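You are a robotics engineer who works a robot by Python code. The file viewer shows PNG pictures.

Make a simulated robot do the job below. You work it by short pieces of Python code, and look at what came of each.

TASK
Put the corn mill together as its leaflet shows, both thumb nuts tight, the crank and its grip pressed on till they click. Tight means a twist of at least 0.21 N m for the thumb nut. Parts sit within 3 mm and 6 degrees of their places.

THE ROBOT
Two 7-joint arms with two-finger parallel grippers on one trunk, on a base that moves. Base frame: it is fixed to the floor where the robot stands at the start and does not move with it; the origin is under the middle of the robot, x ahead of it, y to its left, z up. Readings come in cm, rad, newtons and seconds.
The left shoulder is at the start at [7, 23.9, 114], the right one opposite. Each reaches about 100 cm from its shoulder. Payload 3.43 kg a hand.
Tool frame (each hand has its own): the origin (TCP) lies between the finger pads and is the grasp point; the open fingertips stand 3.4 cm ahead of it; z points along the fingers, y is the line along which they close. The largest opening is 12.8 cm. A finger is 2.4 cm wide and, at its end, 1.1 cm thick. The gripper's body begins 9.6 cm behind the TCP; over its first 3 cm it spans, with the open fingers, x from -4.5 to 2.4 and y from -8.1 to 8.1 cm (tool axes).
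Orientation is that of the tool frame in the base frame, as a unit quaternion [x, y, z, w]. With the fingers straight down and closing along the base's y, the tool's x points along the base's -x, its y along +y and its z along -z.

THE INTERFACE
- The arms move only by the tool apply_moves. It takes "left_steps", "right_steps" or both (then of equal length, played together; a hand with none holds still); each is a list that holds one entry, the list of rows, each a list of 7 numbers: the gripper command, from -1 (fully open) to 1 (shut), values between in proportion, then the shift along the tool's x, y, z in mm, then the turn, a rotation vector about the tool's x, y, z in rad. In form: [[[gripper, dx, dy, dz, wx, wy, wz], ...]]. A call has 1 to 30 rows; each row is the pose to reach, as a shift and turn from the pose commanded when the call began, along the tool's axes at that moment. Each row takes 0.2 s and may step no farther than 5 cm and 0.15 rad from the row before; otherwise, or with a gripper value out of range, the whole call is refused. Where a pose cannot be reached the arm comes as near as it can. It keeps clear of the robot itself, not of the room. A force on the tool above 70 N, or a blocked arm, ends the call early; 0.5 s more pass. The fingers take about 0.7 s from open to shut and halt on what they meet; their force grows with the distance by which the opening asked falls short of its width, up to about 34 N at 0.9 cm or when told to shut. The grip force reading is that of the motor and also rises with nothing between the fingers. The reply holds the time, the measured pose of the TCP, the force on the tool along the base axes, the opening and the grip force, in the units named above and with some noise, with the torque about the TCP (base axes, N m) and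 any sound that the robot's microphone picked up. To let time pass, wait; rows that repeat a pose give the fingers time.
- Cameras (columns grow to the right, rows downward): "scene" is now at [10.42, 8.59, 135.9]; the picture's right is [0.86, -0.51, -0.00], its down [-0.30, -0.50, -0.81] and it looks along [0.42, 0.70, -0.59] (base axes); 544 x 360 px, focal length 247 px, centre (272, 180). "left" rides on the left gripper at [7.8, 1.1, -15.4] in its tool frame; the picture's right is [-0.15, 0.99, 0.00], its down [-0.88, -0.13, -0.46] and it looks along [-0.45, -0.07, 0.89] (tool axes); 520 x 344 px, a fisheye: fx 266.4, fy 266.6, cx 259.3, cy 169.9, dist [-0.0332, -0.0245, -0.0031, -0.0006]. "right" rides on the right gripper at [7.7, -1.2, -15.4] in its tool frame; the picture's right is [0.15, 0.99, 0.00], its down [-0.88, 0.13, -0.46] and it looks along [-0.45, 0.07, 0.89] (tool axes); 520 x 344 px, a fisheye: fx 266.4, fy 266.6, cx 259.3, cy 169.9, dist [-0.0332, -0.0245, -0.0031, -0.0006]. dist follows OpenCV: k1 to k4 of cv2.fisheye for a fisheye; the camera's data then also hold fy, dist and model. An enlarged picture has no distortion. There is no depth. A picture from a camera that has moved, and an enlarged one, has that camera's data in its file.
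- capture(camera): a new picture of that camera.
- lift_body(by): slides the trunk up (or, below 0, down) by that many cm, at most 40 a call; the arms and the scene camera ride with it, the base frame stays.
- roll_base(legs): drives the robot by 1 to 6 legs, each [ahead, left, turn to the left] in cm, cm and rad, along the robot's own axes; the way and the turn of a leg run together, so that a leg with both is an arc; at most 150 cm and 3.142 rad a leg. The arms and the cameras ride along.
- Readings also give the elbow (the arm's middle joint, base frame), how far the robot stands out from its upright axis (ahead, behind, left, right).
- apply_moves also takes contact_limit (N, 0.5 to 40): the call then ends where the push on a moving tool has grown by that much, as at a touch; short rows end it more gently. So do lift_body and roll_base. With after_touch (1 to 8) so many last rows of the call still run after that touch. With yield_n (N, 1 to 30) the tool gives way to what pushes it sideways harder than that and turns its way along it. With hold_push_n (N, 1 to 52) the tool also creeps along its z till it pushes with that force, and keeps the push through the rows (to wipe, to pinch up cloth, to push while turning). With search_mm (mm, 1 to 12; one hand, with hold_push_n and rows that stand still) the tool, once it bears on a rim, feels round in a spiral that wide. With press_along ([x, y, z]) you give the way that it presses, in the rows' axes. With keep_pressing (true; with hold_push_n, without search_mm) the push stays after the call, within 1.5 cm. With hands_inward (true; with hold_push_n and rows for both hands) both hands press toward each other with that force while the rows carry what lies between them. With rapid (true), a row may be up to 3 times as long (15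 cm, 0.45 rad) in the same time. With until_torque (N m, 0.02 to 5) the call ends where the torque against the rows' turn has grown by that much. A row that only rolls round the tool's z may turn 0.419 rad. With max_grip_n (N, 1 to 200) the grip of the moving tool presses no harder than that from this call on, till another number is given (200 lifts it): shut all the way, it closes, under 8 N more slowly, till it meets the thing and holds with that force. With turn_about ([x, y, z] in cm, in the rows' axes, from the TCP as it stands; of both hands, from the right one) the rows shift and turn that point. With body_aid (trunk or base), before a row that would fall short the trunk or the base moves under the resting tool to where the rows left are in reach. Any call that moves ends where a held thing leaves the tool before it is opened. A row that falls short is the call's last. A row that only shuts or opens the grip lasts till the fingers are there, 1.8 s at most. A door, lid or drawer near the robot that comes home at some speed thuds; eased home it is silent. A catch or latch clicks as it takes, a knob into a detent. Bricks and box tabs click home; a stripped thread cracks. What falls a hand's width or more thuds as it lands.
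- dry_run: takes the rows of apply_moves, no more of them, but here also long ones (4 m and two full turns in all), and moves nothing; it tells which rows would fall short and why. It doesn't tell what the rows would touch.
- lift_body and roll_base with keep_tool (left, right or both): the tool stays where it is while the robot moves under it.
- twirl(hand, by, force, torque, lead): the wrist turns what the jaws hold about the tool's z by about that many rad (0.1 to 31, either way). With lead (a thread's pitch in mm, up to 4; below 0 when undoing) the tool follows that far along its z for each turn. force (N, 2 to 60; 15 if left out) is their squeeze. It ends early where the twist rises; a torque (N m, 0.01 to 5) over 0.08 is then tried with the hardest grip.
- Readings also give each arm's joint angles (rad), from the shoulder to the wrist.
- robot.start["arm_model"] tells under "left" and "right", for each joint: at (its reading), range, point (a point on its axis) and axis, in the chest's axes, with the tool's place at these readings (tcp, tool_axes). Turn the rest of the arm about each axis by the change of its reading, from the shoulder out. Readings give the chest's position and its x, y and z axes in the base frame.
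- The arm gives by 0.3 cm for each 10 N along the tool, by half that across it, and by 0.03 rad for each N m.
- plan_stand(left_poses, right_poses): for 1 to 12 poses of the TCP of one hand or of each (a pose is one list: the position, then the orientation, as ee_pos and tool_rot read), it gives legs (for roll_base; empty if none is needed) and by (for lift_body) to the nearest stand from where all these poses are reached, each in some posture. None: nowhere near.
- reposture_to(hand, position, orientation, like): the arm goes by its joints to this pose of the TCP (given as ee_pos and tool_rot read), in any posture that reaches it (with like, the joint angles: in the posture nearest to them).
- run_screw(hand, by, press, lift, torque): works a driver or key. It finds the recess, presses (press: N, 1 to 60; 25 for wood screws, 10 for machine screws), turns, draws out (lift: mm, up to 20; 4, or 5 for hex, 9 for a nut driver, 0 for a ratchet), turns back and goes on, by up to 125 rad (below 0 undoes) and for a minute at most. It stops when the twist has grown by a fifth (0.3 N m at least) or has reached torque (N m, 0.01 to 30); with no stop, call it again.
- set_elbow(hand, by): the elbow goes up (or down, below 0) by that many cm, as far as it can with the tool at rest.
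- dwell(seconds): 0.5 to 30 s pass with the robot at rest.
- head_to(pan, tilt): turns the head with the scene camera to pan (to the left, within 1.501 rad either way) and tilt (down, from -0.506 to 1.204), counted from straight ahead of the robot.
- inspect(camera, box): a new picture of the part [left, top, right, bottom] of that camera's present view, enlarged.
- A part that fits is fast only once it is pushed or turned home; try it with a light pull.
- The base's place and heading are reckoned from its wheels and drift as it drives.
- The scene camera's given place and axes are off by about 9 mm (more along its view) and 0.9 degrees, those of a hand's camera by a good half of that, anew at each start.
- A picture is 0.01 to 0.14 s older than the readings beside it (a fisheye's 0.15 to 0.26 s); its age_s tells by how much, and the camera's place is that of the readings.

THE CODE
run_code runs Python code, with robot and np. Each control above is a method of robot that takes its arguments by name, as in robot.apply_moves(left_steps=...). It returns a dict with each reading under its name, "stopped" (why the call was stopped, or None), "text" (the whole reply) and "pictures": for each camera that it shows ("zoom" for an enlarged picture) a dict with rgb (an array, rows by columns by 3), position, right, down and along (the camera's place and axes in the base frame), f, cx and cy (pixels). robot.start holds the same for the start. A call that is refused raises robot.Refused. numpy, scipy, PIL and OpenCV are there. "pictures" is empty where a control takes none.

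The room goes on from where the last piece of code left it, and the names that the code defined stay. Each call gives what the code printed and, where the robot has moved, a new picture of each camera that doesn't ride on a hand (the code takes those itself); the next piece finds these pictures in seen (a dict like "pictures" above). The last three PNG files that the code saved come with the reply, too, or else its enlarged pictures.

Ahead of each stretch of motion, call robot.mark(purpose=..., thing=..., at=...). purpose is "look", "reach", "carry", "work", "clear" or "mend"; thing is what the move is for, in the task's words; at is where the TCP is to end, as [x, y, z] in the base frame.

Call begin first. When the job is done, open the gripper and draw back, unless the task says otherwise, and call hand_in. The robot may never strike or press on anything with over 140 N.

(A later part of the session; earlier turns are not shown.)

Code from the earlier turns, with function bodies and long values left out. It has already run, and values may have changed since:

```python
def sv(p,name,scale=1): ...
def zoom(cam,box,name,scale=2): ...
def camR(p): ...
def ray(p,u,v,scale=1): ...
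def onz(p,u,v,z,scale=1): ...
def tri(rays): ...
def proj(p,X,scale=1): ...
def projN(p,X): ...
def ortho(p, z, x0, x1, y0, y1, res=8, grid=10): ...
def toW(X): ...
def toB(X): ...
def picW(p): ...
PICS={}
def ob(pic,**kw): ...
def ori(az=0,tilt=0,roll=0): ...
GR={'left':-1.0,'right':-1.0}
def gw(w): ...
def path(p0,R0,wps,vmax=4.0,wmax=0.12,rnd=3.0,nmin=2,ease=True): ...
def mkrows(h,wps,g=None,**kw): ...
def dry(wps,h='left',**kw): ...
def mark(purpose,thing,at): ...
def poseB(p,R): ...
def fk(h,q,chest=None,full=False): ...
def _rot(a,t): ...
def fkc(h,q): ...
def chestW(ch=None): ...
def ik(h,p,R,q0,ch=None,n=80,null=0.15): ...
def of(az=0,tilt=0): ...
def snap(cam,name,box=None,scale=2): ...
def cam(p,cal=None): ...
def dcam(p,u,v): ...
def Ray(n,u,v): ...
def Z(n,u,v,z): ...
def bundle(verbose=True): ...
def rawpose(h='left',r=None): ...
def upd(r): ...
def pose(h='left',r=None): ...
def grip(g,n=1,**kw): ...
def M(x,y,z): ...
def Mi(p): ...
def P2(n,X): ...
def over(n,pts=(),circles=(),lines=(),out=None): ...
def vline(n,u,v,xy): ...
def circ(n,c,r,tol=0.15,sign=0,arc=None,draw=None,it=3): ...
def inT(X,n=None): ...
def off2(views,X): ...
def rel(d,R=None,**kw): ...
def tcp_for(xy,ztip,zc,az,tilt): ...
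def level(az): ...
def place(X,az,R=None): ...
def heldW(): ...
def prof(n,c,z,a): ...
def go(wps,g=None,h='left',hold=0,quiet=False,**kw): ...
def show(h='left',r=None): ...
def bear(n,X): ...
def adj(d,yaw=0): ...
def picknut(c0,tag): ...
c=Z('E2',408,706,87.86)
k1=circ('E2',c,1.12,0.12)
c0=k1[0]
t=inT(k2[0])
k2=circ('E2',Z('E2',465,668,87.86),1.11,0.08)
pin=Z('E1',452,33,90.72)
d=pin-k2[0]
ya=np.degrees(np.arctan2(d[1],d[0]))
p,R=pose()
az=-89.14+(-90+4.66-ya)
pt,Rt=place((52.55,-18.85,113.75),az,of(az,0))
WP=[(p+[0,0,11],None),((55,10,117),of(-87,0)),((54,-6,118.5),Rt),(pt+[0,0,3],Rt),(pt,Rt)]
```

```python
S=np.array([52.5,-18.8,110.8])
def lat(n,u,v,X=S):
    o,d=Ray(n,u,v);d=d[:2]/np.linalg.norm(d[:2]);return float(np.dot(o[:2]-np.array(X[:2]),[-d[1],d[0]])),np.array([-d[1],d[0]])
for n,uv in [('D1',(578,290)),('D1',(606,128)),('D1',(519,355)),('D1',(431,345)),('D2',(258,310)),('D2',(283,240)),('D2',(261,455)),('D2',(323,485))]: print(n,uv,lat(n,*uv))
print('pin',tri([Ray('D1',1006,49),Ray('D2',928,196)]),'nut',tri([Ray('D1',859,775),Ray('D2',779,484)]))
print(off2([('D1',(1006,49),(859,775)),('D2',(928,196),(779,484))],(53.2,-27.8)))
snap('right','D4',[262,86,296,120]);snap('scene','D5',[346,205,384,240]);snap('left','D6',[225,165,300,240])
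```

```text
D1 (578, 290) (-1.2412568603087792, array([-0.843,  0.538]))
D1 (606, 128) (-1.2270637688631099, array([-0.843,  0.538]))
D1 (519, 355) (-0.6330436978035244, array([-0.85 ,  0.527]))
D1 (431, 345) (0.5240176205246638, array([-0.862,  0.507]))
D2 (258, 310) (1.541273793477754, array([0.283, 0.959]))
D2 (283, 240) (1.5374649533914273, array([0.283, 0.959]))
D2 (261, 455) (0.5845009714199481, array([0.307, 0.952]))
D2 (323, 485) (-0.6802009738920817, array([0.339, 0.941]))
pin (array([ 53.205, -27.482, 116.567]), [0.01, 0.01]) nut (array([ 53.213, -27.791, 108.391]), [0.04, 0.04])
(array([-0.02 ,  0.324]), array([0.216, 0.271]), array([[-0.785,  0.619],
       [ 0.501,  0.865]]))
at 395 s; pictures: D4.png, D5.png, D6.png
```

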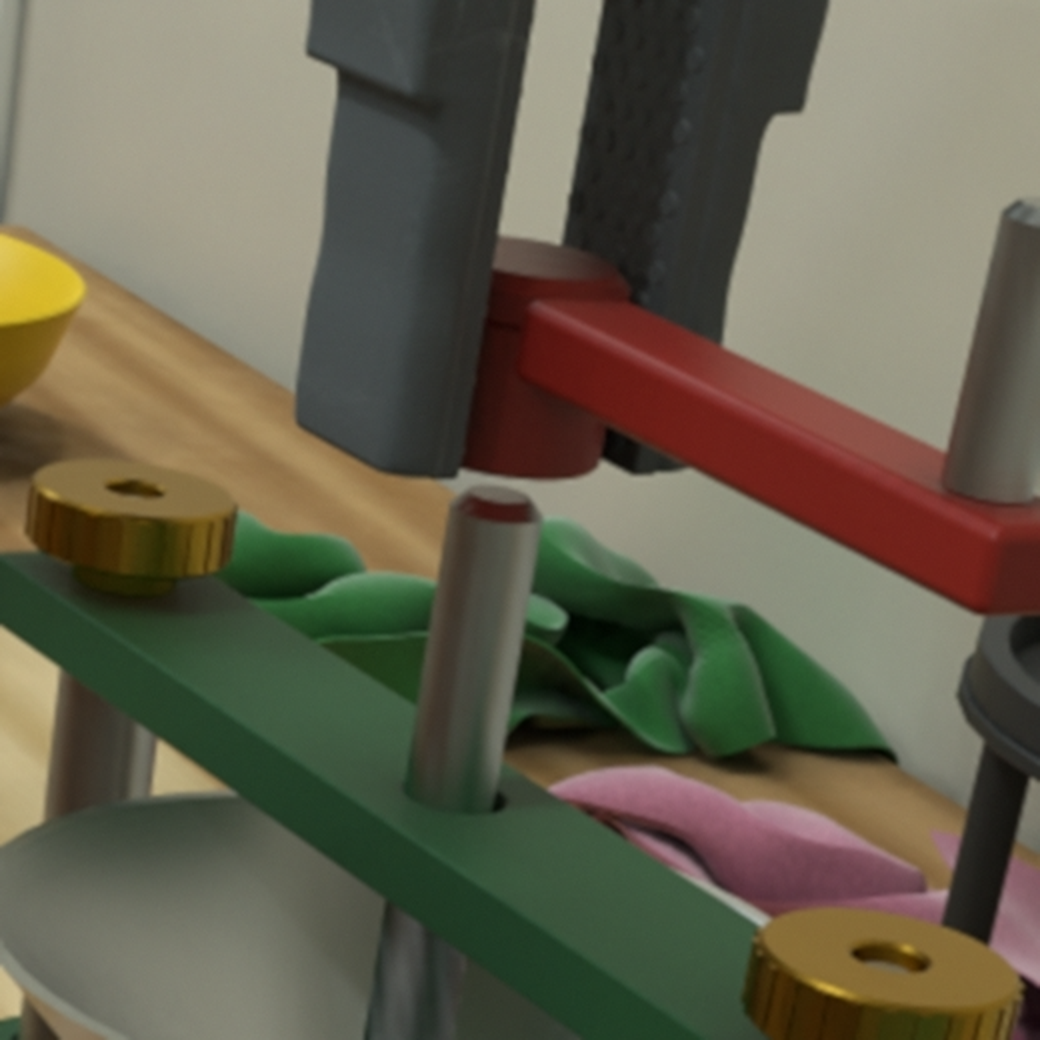

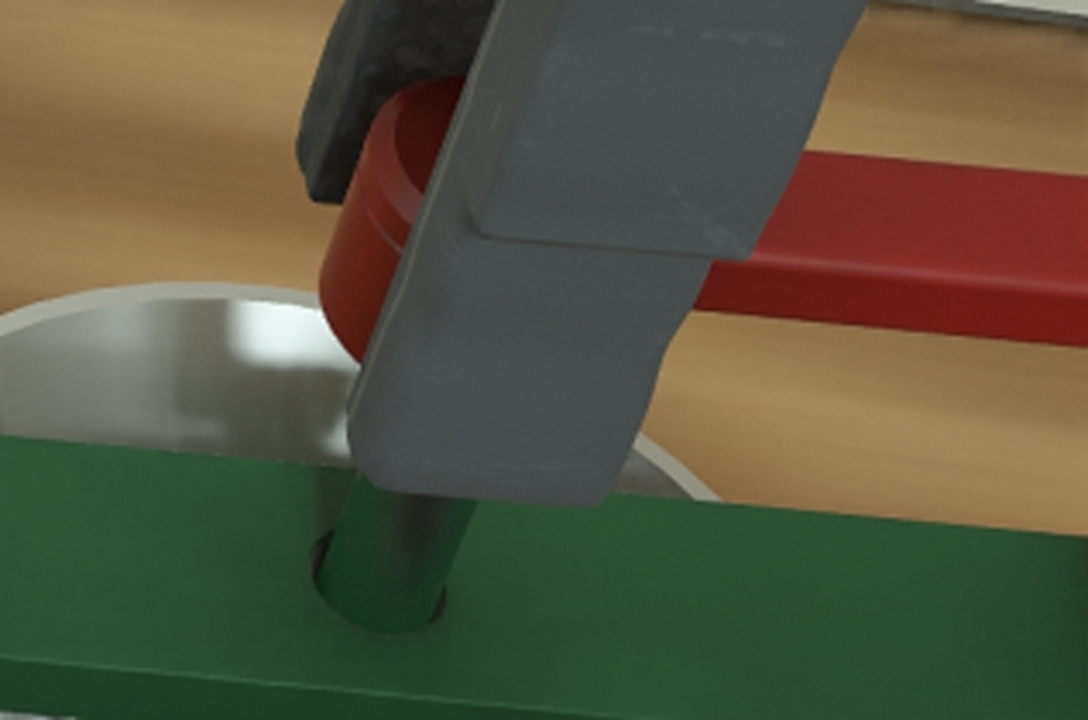

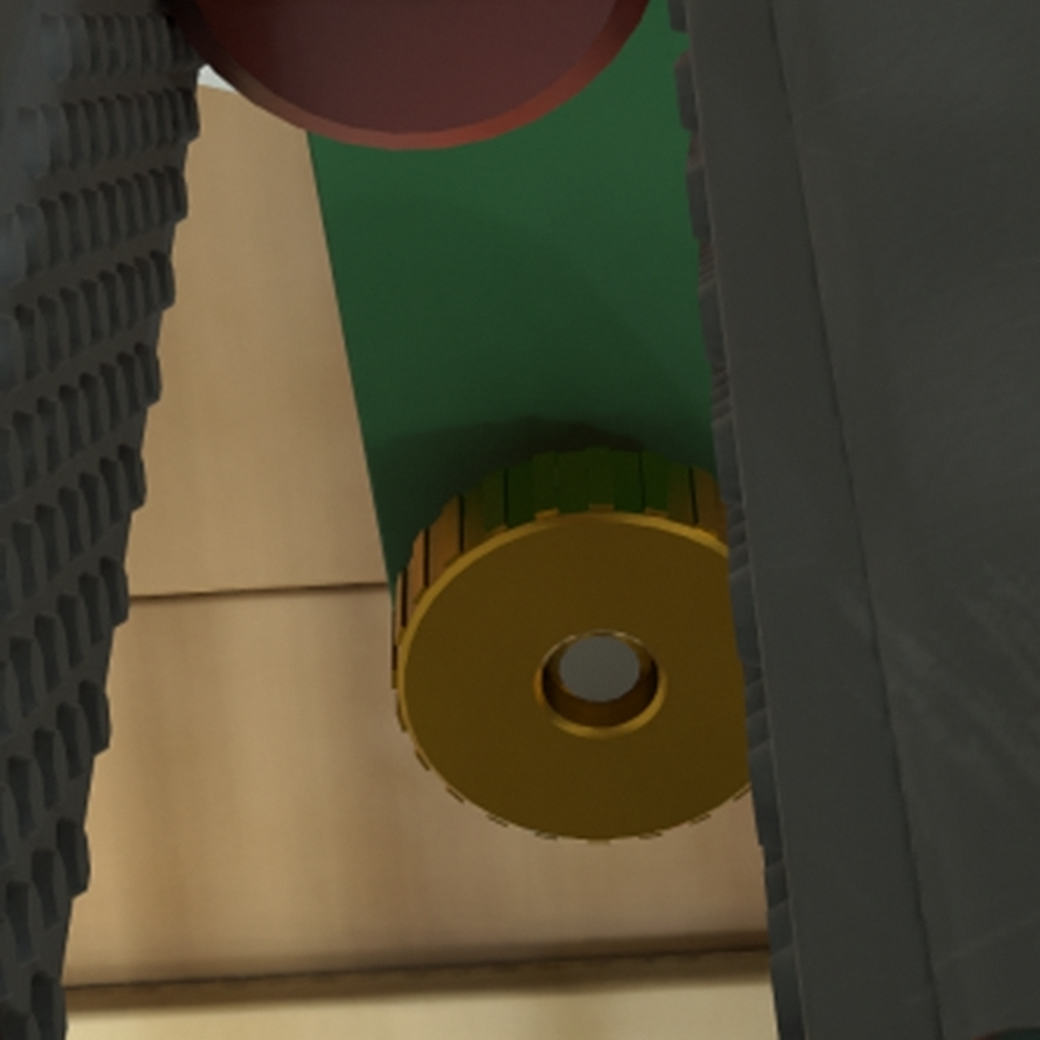

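```python
p,R=pose()
r=go([(p+[-0.03,-0.29,-0.2],None),(p+[-0.03,-0.29,-2.4],None)],vmax=0.25,ease=False,rnd=0,contact_limit=5)
print(heldW())
snap('right','D4',[262,86,296,120]);snap('scene','D5',[346,205,384,240])
```

```text
t 398.6 p [ 52.397 -18.853 112.793] az/tilt/side -85.00 0.29 0.08 F [ 0.2 -0.4 -1.8] T [-0.14 -0.08  0.  ] w 2.55 gf 33.5 
   q [1.679, 0.08, -1.567, 1.735, -1.468, 1.56, 0.169] ['heard: snap', "stopped in row 11 (left hand): the force on the tool changed by as much as was asked; the commanded pose now lies on the row's line, as far along as the tool got"]
[ 52.436 -18.769 111.417]
at 399 s; pictures: scene, D4.png, D5.png
```

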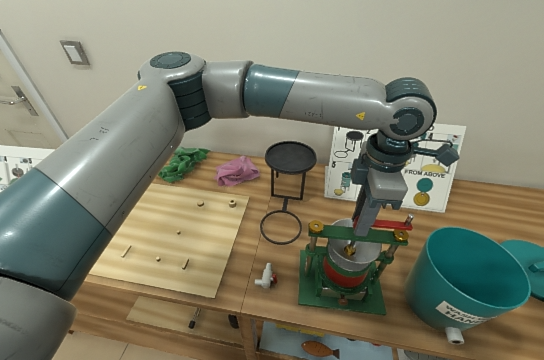

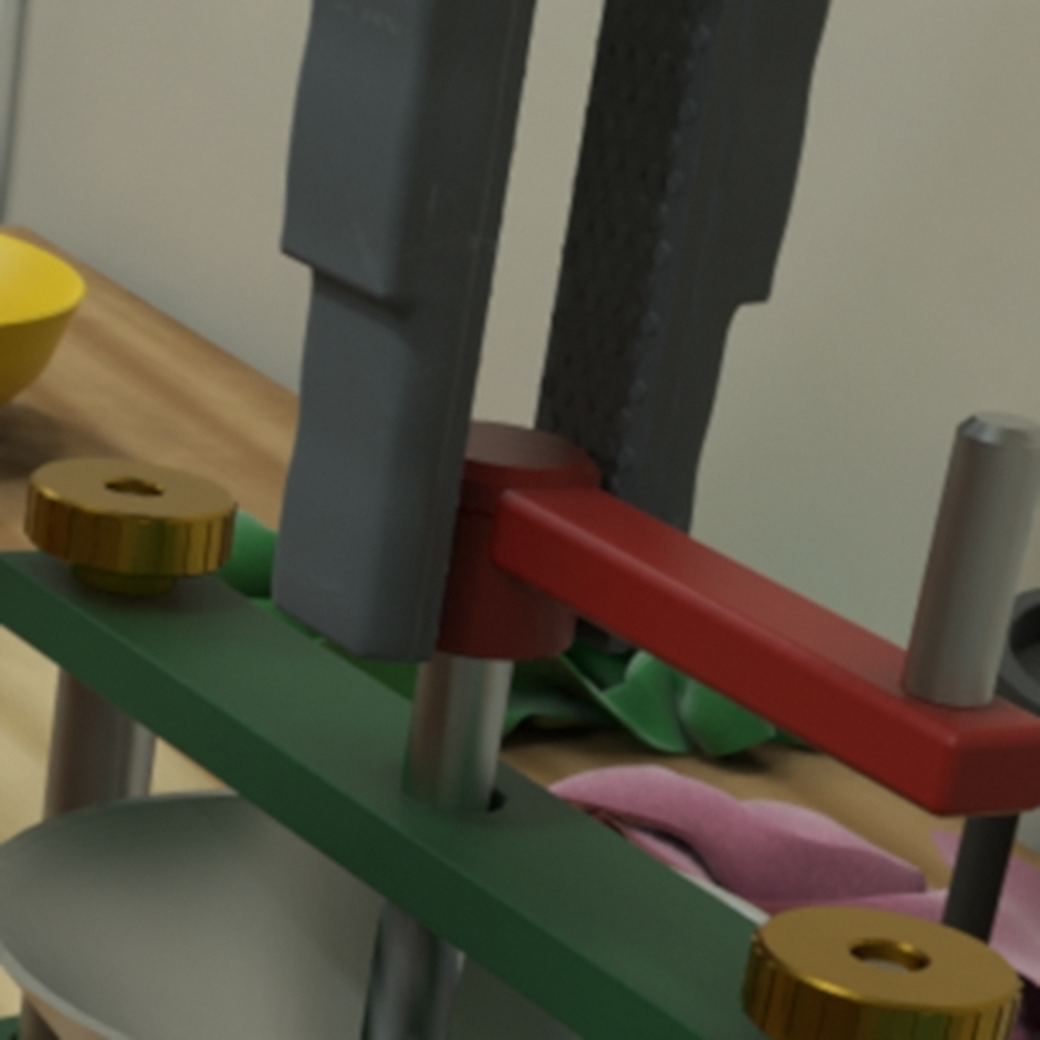

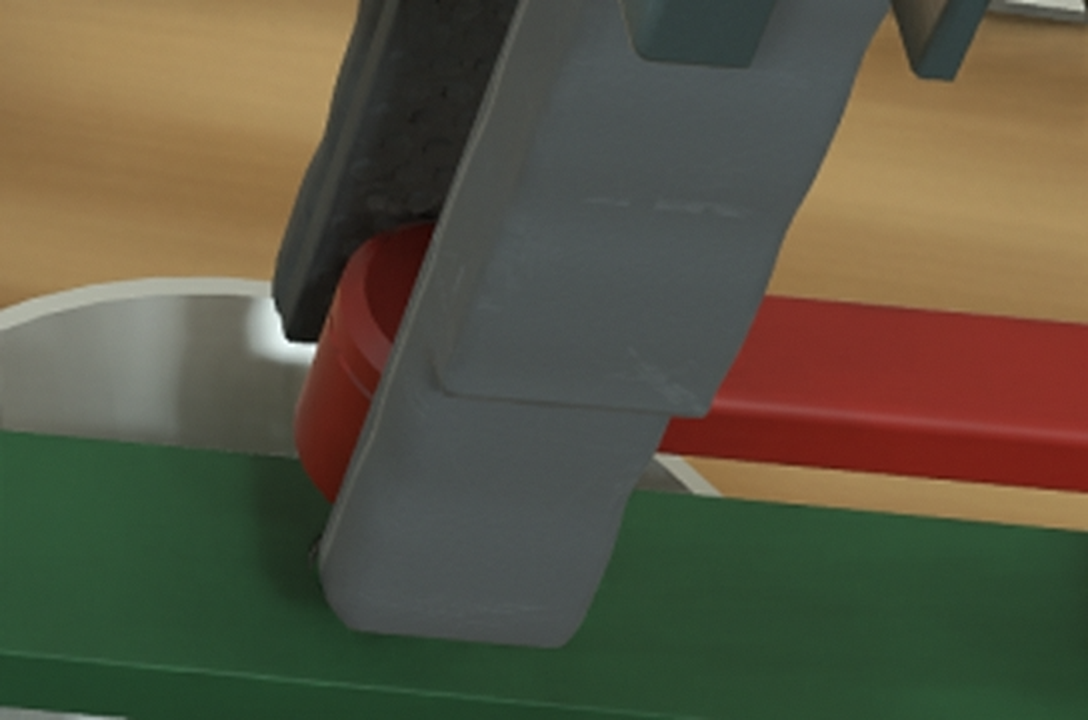

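```python
p0,R=pose()
mark('work','crank',p0-[0,0,0.1])
def axial(mm,step,lim,hold=0):
    n=int(np.ceil(abs(mm)/step));rows=[[GR['left'],0,0,mm*(i+1)/n,0,0,0] for i in range(n)];rows+=[rows[-1]]*hold
    r=upd(robot.apply_moves(left_steps=[rows],**({'contact_limit':lim} if lim else {})));show();return r
r=axial(5,1,15,2)
snap('right','D7',[262,86,296,120],0)
print(heldW())
```

```text
t 400.2 p [ 52.503 -18.899 112.749] az/tilt/side -85.01 0.12 0.27 F [2.7 0.6 9.7] T [-0.084  0.012  0.02 ] w 2.55 gf 33.9 
   q [1.679, 0.077, -1.567, 1.731, -1.468, 1.562, 0.169] []
[ 52.546 -18.81  111.374]
at 400 s; pictures: scene, 561_zoom.png
```

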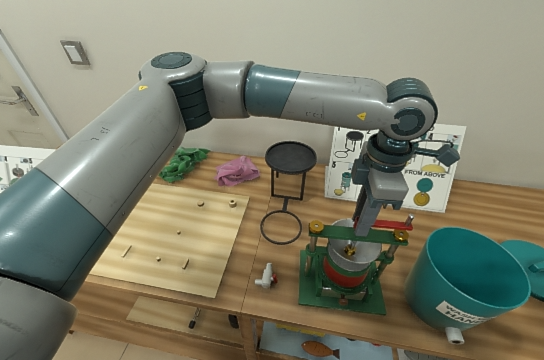

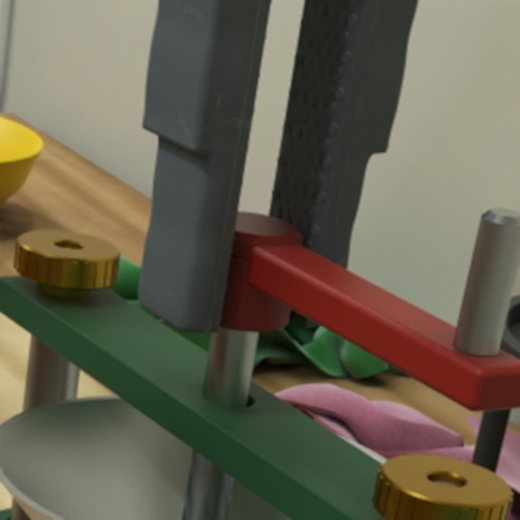

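```python
r=axial(-6.5,2.2,None,2)
print([l for l in r['text'].split('\n') if 'left_mean' in l]);print(heldW())
snap('right','D7',[262,86,296,120]);snap('right','D8',[215,85,325,195])
```

```text
t 401.3 p [ 52.511 -18.861 112.764] az/tilt/side -85.04 0.08 0.22 F [ 2.3 -0.4 -7.1] T [-0.136 -0.102  0.   ] w 2.55 gf 34.1 
   q [1.681, 0.079, -1.567, 1.737, -1.466, 1.562, 0.173] []
['left_mean force: [1.57, 1.18, -6.54]']
[ 52.552 -18.772 111.389]
at 401 s; pictures: scene, D7.png, D8.png
```

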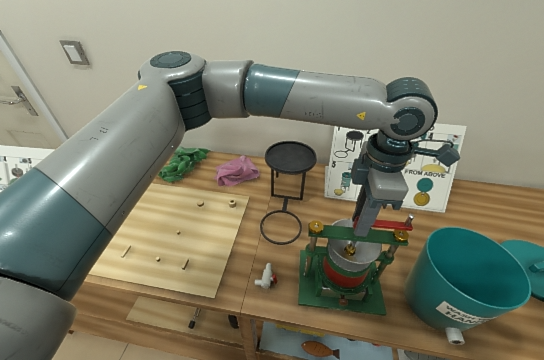

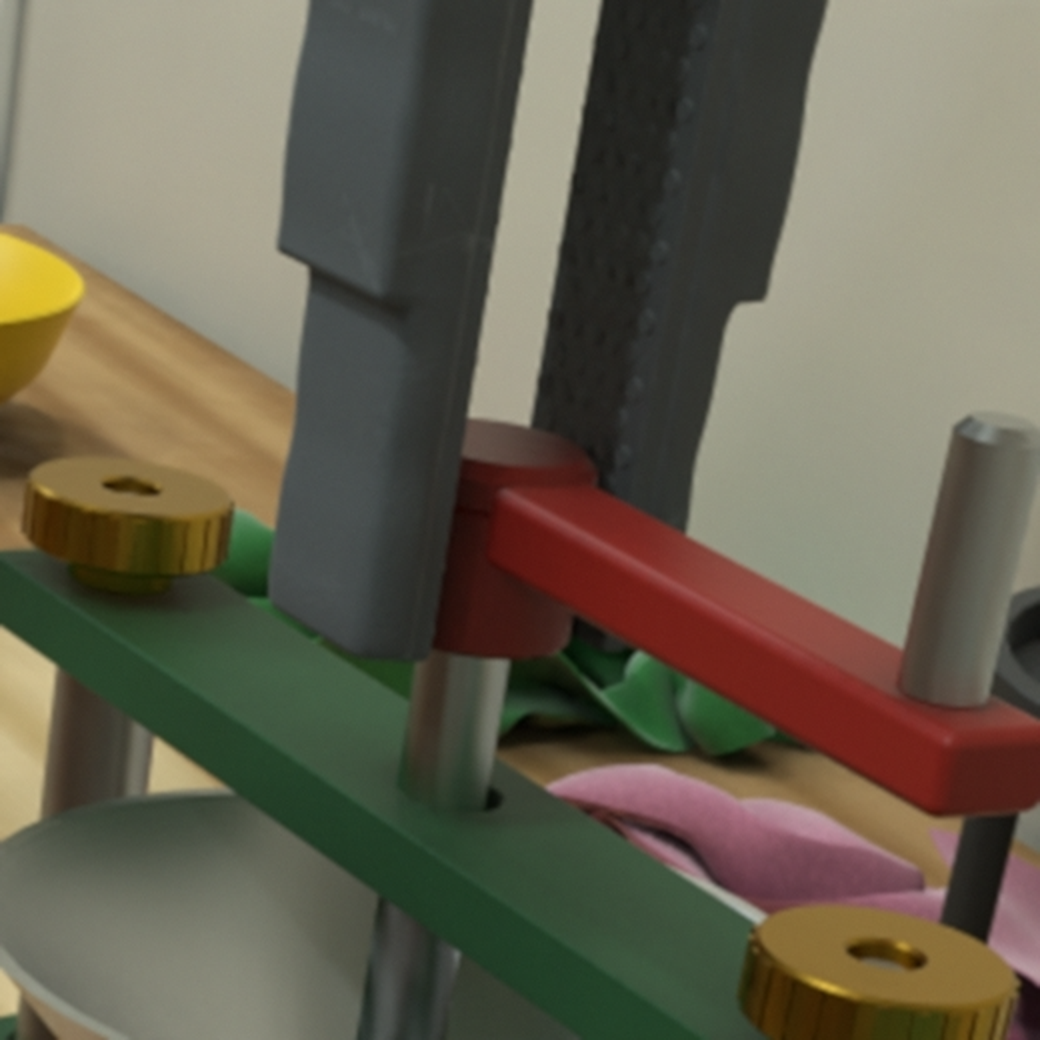

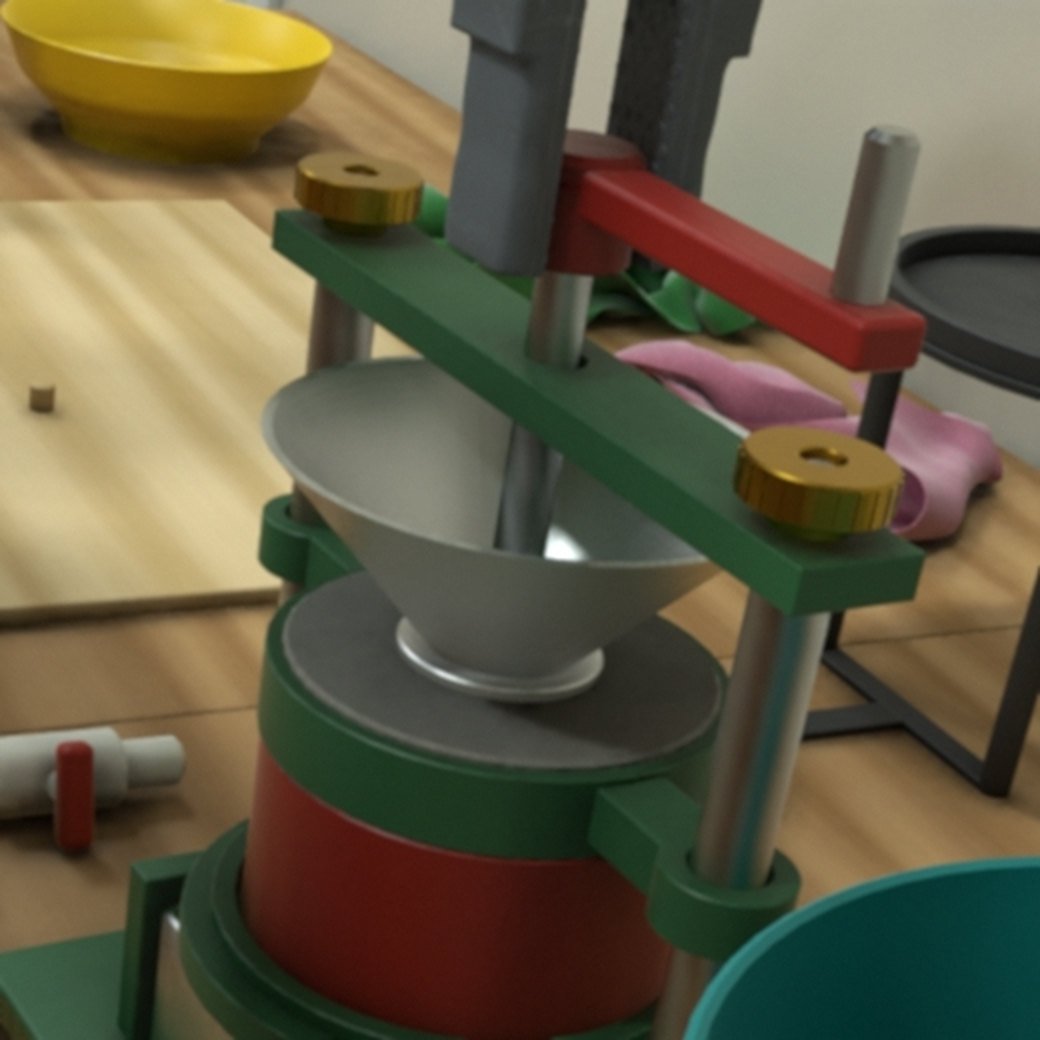

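```python
G0=np.array([47.8,58.2,85.6])
for uv in [(860,545),(1006,488),(925,607),(950,640),(1064,578),(1030,540)]: print(uv,lat('E3',*uv,G0))
pts=np.array([Z('E3',*uv,85.6) for uv in [(953,643),(985,655),(1020,649),(1050,630),(1068,598)]]);print(pts)
A=np.c_[2*pts[:,:2],np.ones(5)];s=np.linalg.lstsq(A,(pts[:,:2]**2).sum(1),rcond=None)[0];print(s[:2],np.sqrt(s[2]+s[0]**2+s[1]**2))
print(vline('E3',925,500,s[:2]),vline('E3',934,517,s[:2]),vline('E3',945,532,s[:2]))
print([k for k in PICS][-40:])
```

```text
(860, 545) (1.4484651200474645, array([-0.908,  0.419]))
(1006, 488) (-1.4761802757108644, array([-0.89 ,  0.456]))
(925, 607) (1.3208871088568828, array([-0.907,  0.421]))
(950, 640) (1.3934083551200278, array([-0.908,  0.42 ]))
(1064, 578) (-1.2019799034104164, array([-0.892,  0.453]))
(1030, 540) (-1.1696497661386969, array([-0.892,  0.452]))
[[46.595 58.905 85.6  ]
 [46.455 57.854 85.6  ]
 [46.782 57.122 85.6  ]
 [47.414 56.791 85.6  ]
 [48.33  57.038 85.6  ]]
[47.65  58.102] 1.2909313957551898
[47.809 58.025 90.281] [47.732 58.063 89.67 ] [47.704 58.076 89.074]
['z4', 'z5', 'z6', 'z7', 'z8', 'z9', 'z10', 'z11', 'A1', 'A2', 'A3', 'A4', 'A5', 'A6', 'A7', 'A8', 'A9', 'A10', 'B1', 'B2', 'B3', 'B4', 'B5', 'B6', 'C1', 'C2', 'C3', 'C4', 'D1', 'D2', 'D3', 'E1', 'E2', 'E3', 'E4', 'D4', 'D5', 'D6', 'D7', 'D8']
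at 401 s; pictures: none, as the robot has not moved
```

```python
p,R=pose()
mark('clear','crank',p+[0,0,5])
r=upd(robot.apply_moves(left_steps=[[[1,0,0,2.2,0,0,0],[gw(5.0),0,0,2.2,0,0,0]]]));GR['left']=gw(5.0);show()
assert r['left_gripper_width']>4.3
p,R=pose();G0=np.array([47.7,58.15,90.1]);Rg=of(-98,0);ph=np.r_[G0[:2],94.9]
WP=[(p+[0,0,5.5],None),((55,3,116),of(-88,0)),((49,52,101.5),Rg),(ph+[0,0,2],Rg),(ph,Rg)]
print(dry(WP))
mark('reach','grip of the crank',np.r_[G0[:2],90.9])
go(WP)
snap('scene','F0',[40,205,130,275]);snap('left','F1');snap('left','F2',[205,70,315,180])
```

```text
t 402.2 p [ 52.404 -19.028 112.886] az/tilt/side -84.99 -0.04 0.01 F [-0.7 -0.9  0.3] T [-0.024 -0.018  0.   ] w 5.02 gf 0.1 
   q [1.681, 0.077, -1.567, 1.73, -1.464, 1.564, 0.169] []
25 rows: every row is in reach
{'stopped': None, 'text': 'every row is in reach', 'every row is in reach': '', 'pictures': {}}
t 408.4 p [47.769 58.027 94.677] az/tilt/side -97.98 0.30 -0.11 F [ 0.1 -0.3 -0.3] T [ 0.026  0.032 -0.03 ] w 5.02 gf 0.1 
   q [1.3, 1.477, -1.639, 1.552, -1.588, 1.234, -1.634] []
at 408 s; pictures: scene, F0.png, F1.png, F2.png
```

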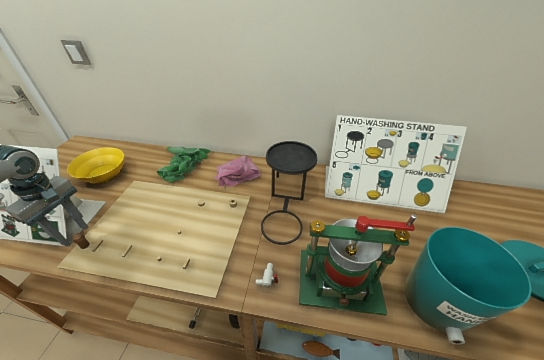

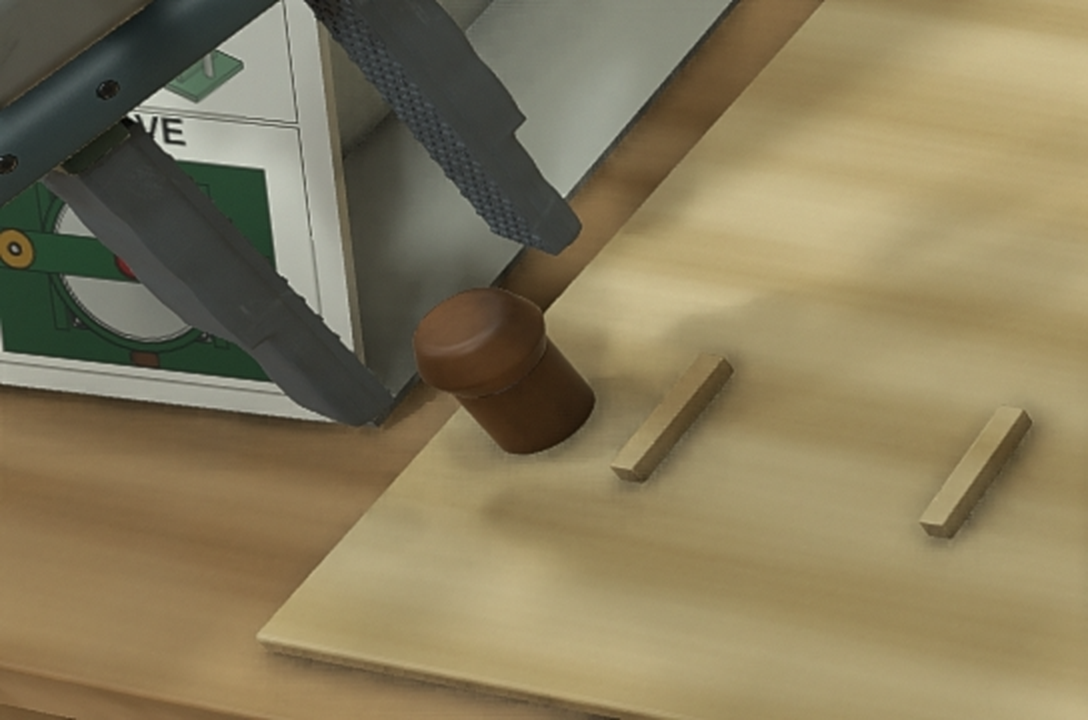

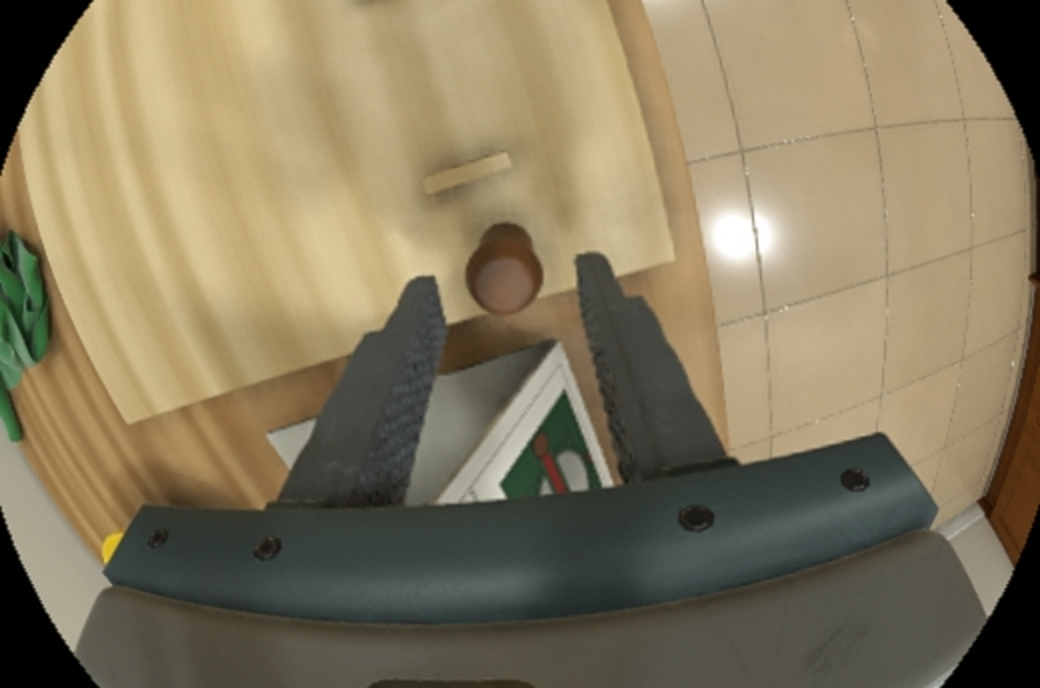

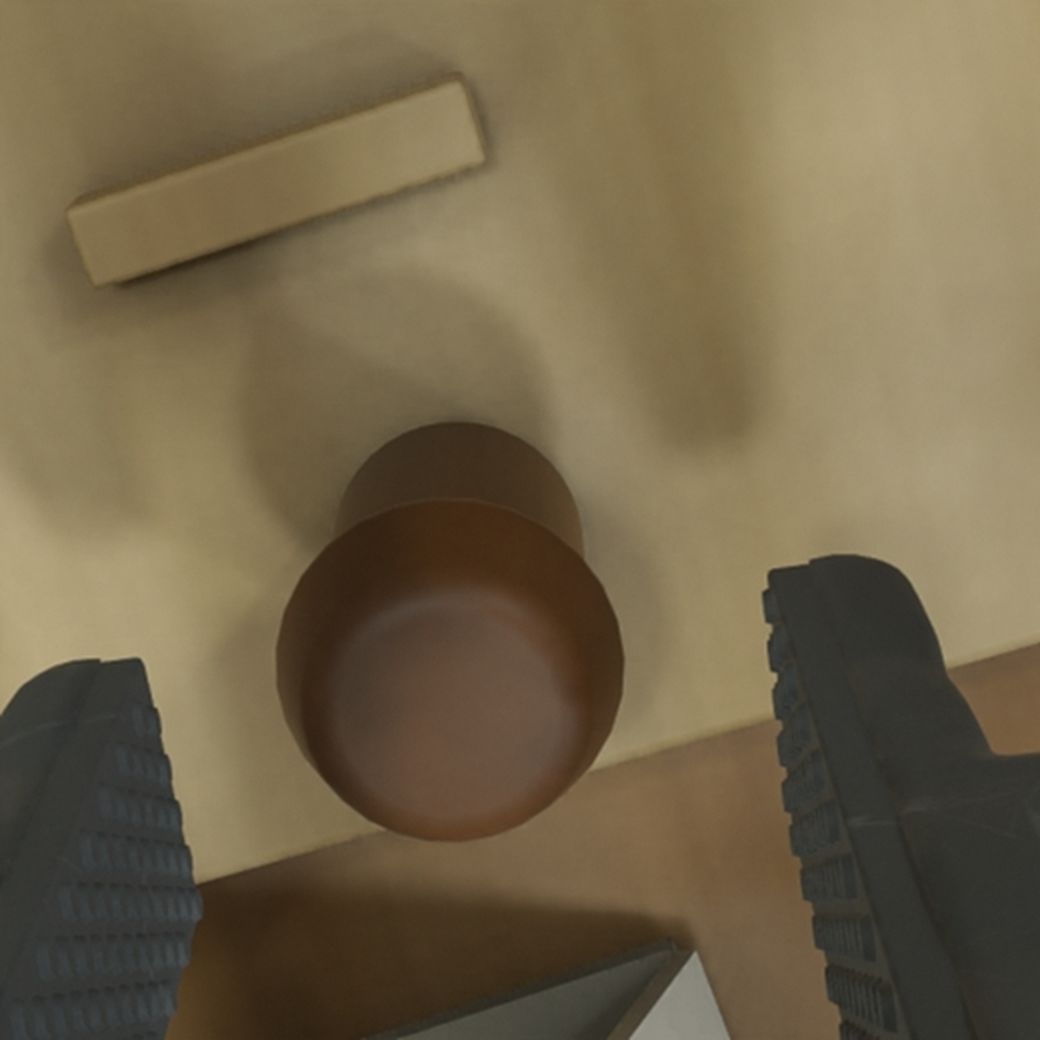

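```python
def cfit(n,uvs,z):
    pts=np.array([Z(n,*uv,z) for uv in uvs]);A=np.c_[2*pts[:,:2],np.ones(len(pts))];s=np.linalg.lstsq(A,(pts[:,:2]**2).sum(1),rcond=None)[0];return np.r_[s[:2],z],round(float(np.sqrt(s[2]+s[0]**2+s[1]**2)),3)
b=cfit('F2',[(341,500),(375,452),(420,427),(460,421),(510,433),(552,465),(578,510)],85.6);print(b,inT(b[0]))
rim=[(276,660),(293,590),(335,540),(390,508),(450,498),(520,512),(584,560),(612,605),(625,660)]
for z in (88.2,88.5,88.8,89.1): c=cfit('F2',rim,z);print(c,inT(c[0]),cfit('F0',[(432,384),(455,396),(485,396),(515,384),(538,362),(547,335)],z))
print(cfit('F0',[(500,447),(525,454),(555,447),(580,428),(595,400)],85.6))
```

```text
(array([48.004, 57.933, 85.6  ]), 1.3) [ 0.012 -0.263  9.077]
(array([48.143, 58.337, 88.2  ]), 1.662) [-0.393 -0.34   6.474] (array([48.102, 58.663, 88.2  ]), 1.446)
(array([48.105, 58.235, 88.5  ]), 1.638) [-0.285 -0.315  6.175] (array([47.953, 58.358, 88.5  ]), 1.44)
(array([48.066, 58.133, 88.8  ]), 1.614) [-0.177 -0.291  5.875] (array([47.803, 58.052, 88.8  ]), 1.433)
(array([48.028, 58.031, 89.1  ]), 1.591) [-0.07  -0.266  5.576] (array([47.654, 57.746, 89.1  ]), 1.426)
(array([47.883, 58.113, 85.6  ]), 1.278)
at 408 s; pictures: none, as the robot has not moved
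```

```python
c0=np.array([47.98,57.97,89.2])
go([((c0[0],c0[1],93.3),of(-98,0)),((c0[0],c0[1],90.8),of(-98,0))],vmax=0.8,hold=1)
snap('left','F2',[205,80,315,190],0)
b=circ('F2',np.r_[c0[:2],89.2],1.59,0.35);b=circ('F2',b[0],1.59,0.1);t=inT(b[0]);print(b,t);over('F2',circles=[b[:2],(np.r_[b[0][:2],85.6],1.3)])
snap('scene','F0',[55,215,115,265])
```

```text
t 410.1 p [48.12  58.08  91.084] az/tilt/side -98.17 -0.36 0.22 F [ 0.2 -0.8 -0.2] T [-0.044 -0.008  0.02 ] w 5.02 gf 0.1 
   q [1.236, 1.442, -1.663, 1.517, -1.6, 1.141, -1.627] []
(array([48.156, 58.349, 89.2  ]), 1.598, 88) [-0.26   0.009  1.885]
at 410 s; pictures: scene, F2.png, F0.png
```

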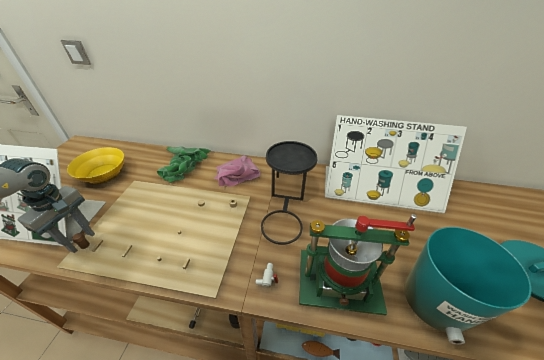

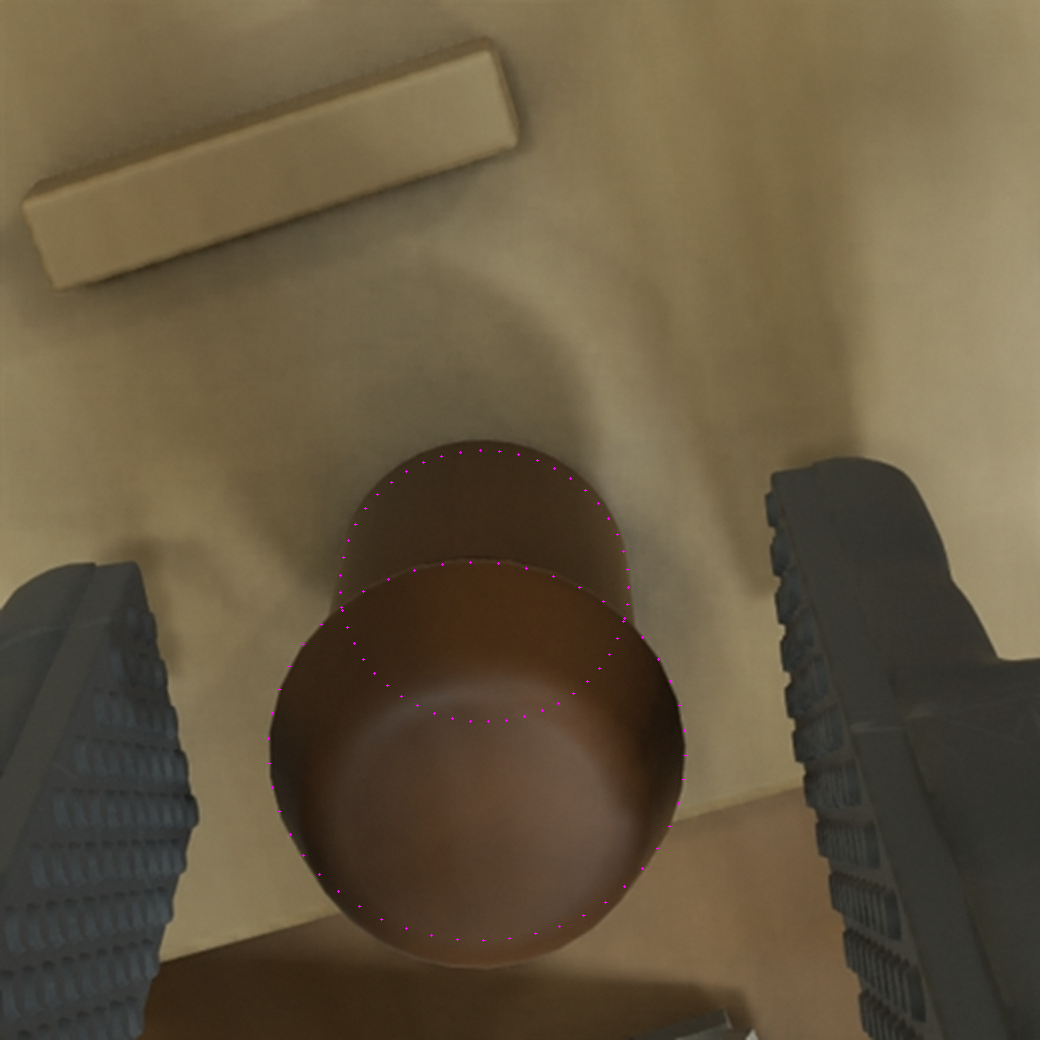

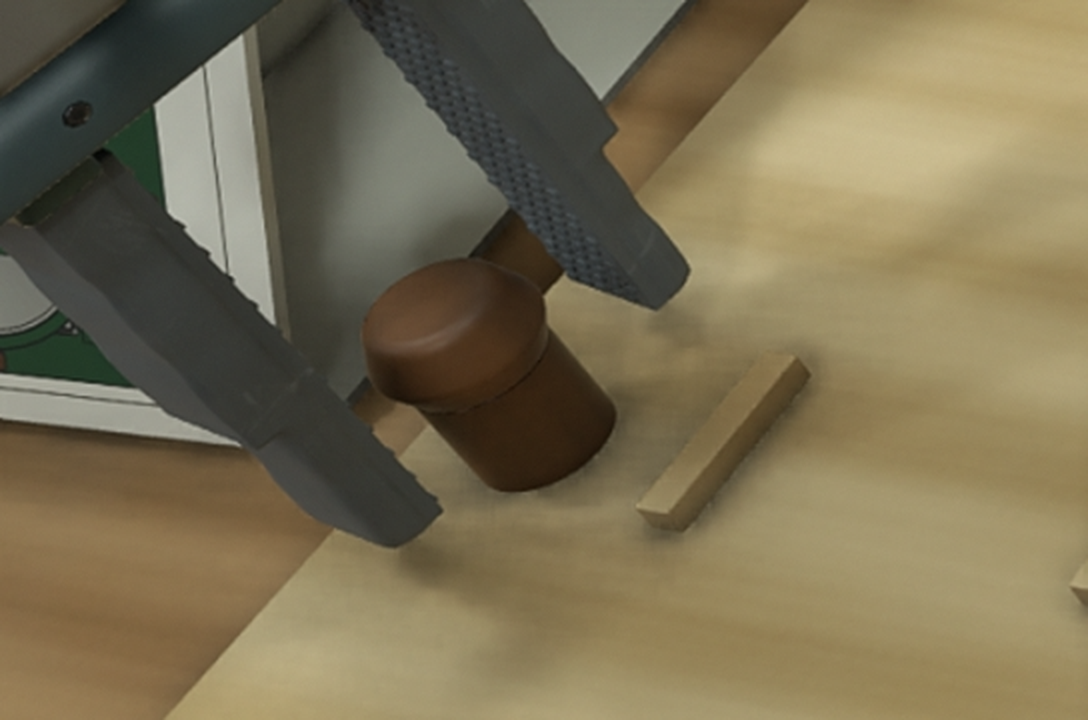

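```python
grip(1,max_grip_n=30)
snap('left','F2',[205,80,315,190],0);p,R=pose()
b=circ('F2',p+R@t,1.59,0.2);b=circ('F2',b[0],1.59,0.1);t=inT(b[0]);print(b,t);over('F2',circles=[b[:2],(np.r_[b[0][:2],85.6],1.3)])
snap('right','D1',[270,80,340,150]);snap('scene','D2',[345,195,435,255])
```

```text
t 411.2 p [47.966 58.042 90.889] az/tilt/side -98.14 -0.37 -0.08 F [-0.4 -0.3  0.6] T [-0.022 -0.004  0.01 ] w 2.89 gf 29.9 
   q [1.236, 1.442, -1.663, 1.518, -1.6, 1.143, -1.625] []
(array([48.065, 58.386, 89.005]), 1.619, 90) [-0.342 -0.052  1.886]
at 411 s; pictures: scene, F2.png, D1.png, D2.png
```

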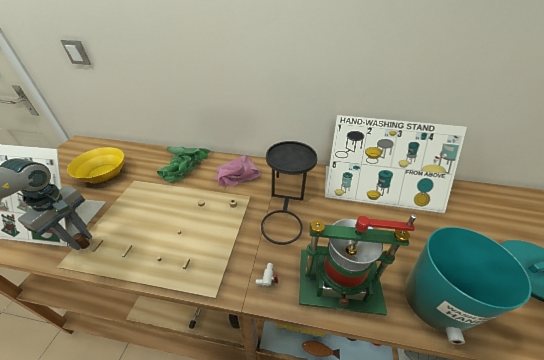

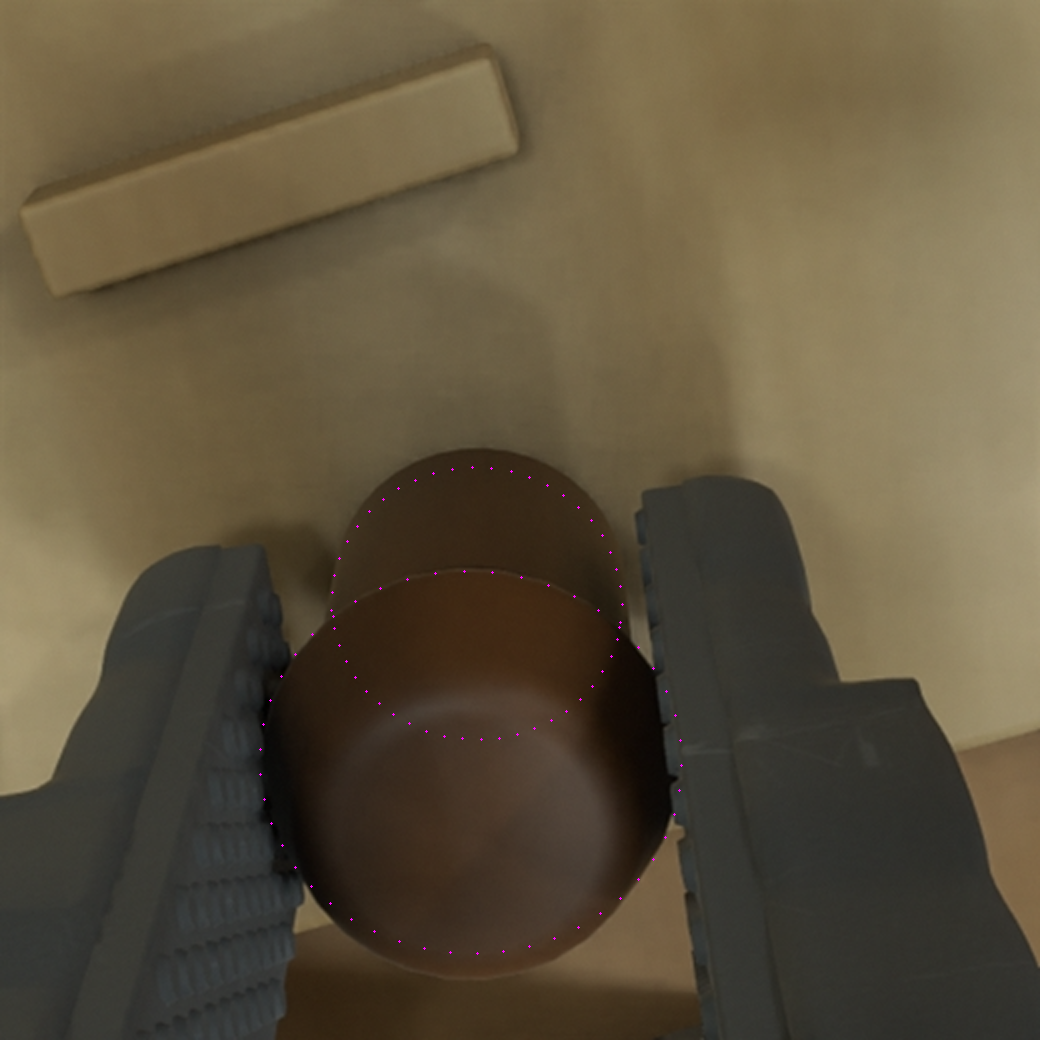

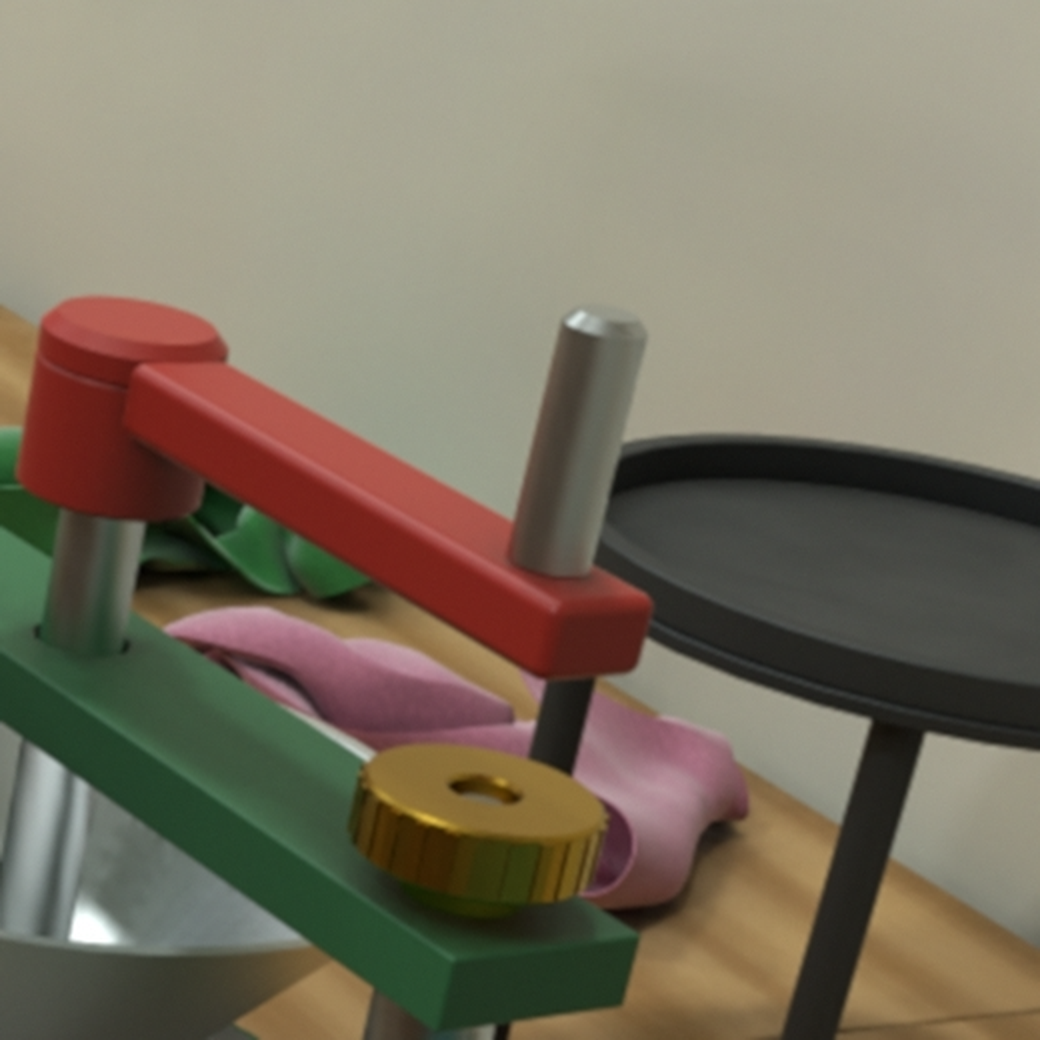

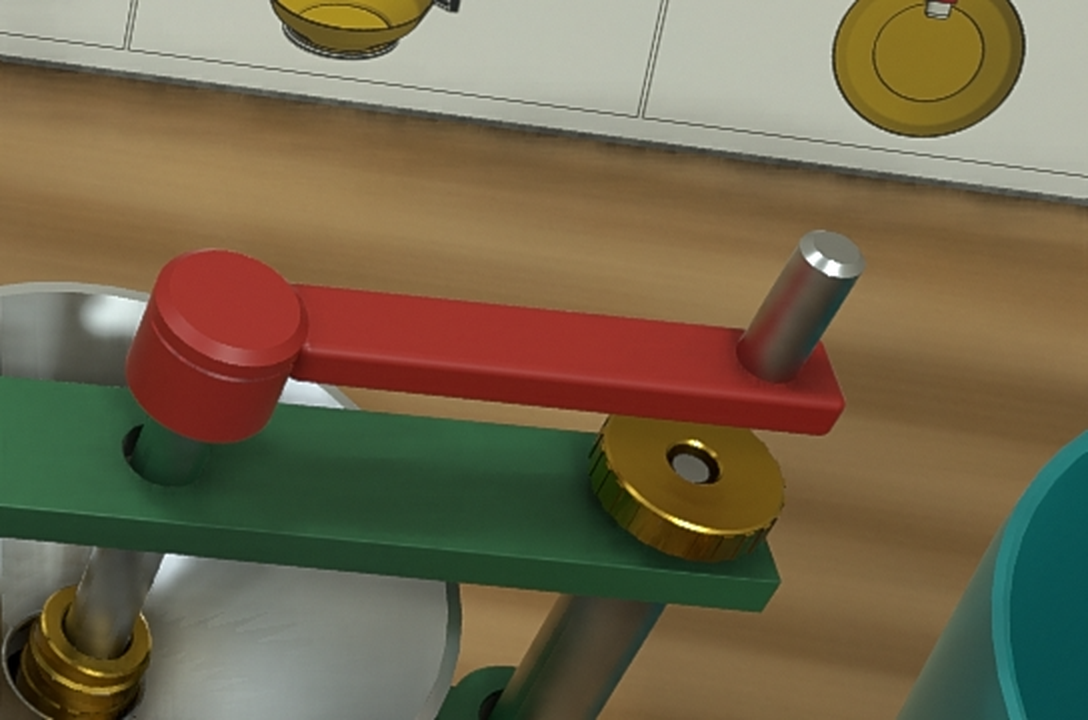

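```python
PIN=tri([Ray('D1',606,315),Ray('D2',832,246)]);HUB=tri([Ray('D1',134,320),Ray('D2',230,299)]);PB=tri([Ray('D1',551,559),Ray('D2',772,355)]);print(PIN,HUB,PB);PIN=PIN[0]
d=PIN-HUB[0];print(np.degrees(np.arctan2(d[1],d[0]))+90)
p,R=pose()
f=cfit('F2',[(350,525),(385,480),(430,455),(478,448),(530,457),(575,485),(608,530)],85.6);print(f,inT(f[0]))
HELD=dict(c=inT(f[0]),up=R.T@np.array([0,0,1.]))
pt,Rt=place(PIN+[0,-0.1,0.75],-80);print(pt)
WP=[(p+[0,-0.5,8],None),((53,35,110),of(-92,0)),((56,0,122),Rt),(pt+[0.5,3,2.5],Rt),(pt+[0,0,1.2],Rt),(pt,Rt)]
print(dry(WP))
```

```text
(array([ 53.274, -27.966, 114.274]), [0.03, 0.03]) (array([ 52.546, -18.95 , 111.58 ]), [0.06, 0.06]) (array([ 53.259, -28.039, 111.42 ]), [0.02, 0.02])
4.618019836683757
(array([47.984, 58.176, 85.6  ]), 1.252) [-0.101 -0.006  5.29 ]
[ 53.299 -28.198 120.313]
28 rows: every row is in reach
{'stopped': None, 'text': 'every row is in reach', 'every row is in reach': '', 'pictures': {}}
at 411 s; pictures: scene
```

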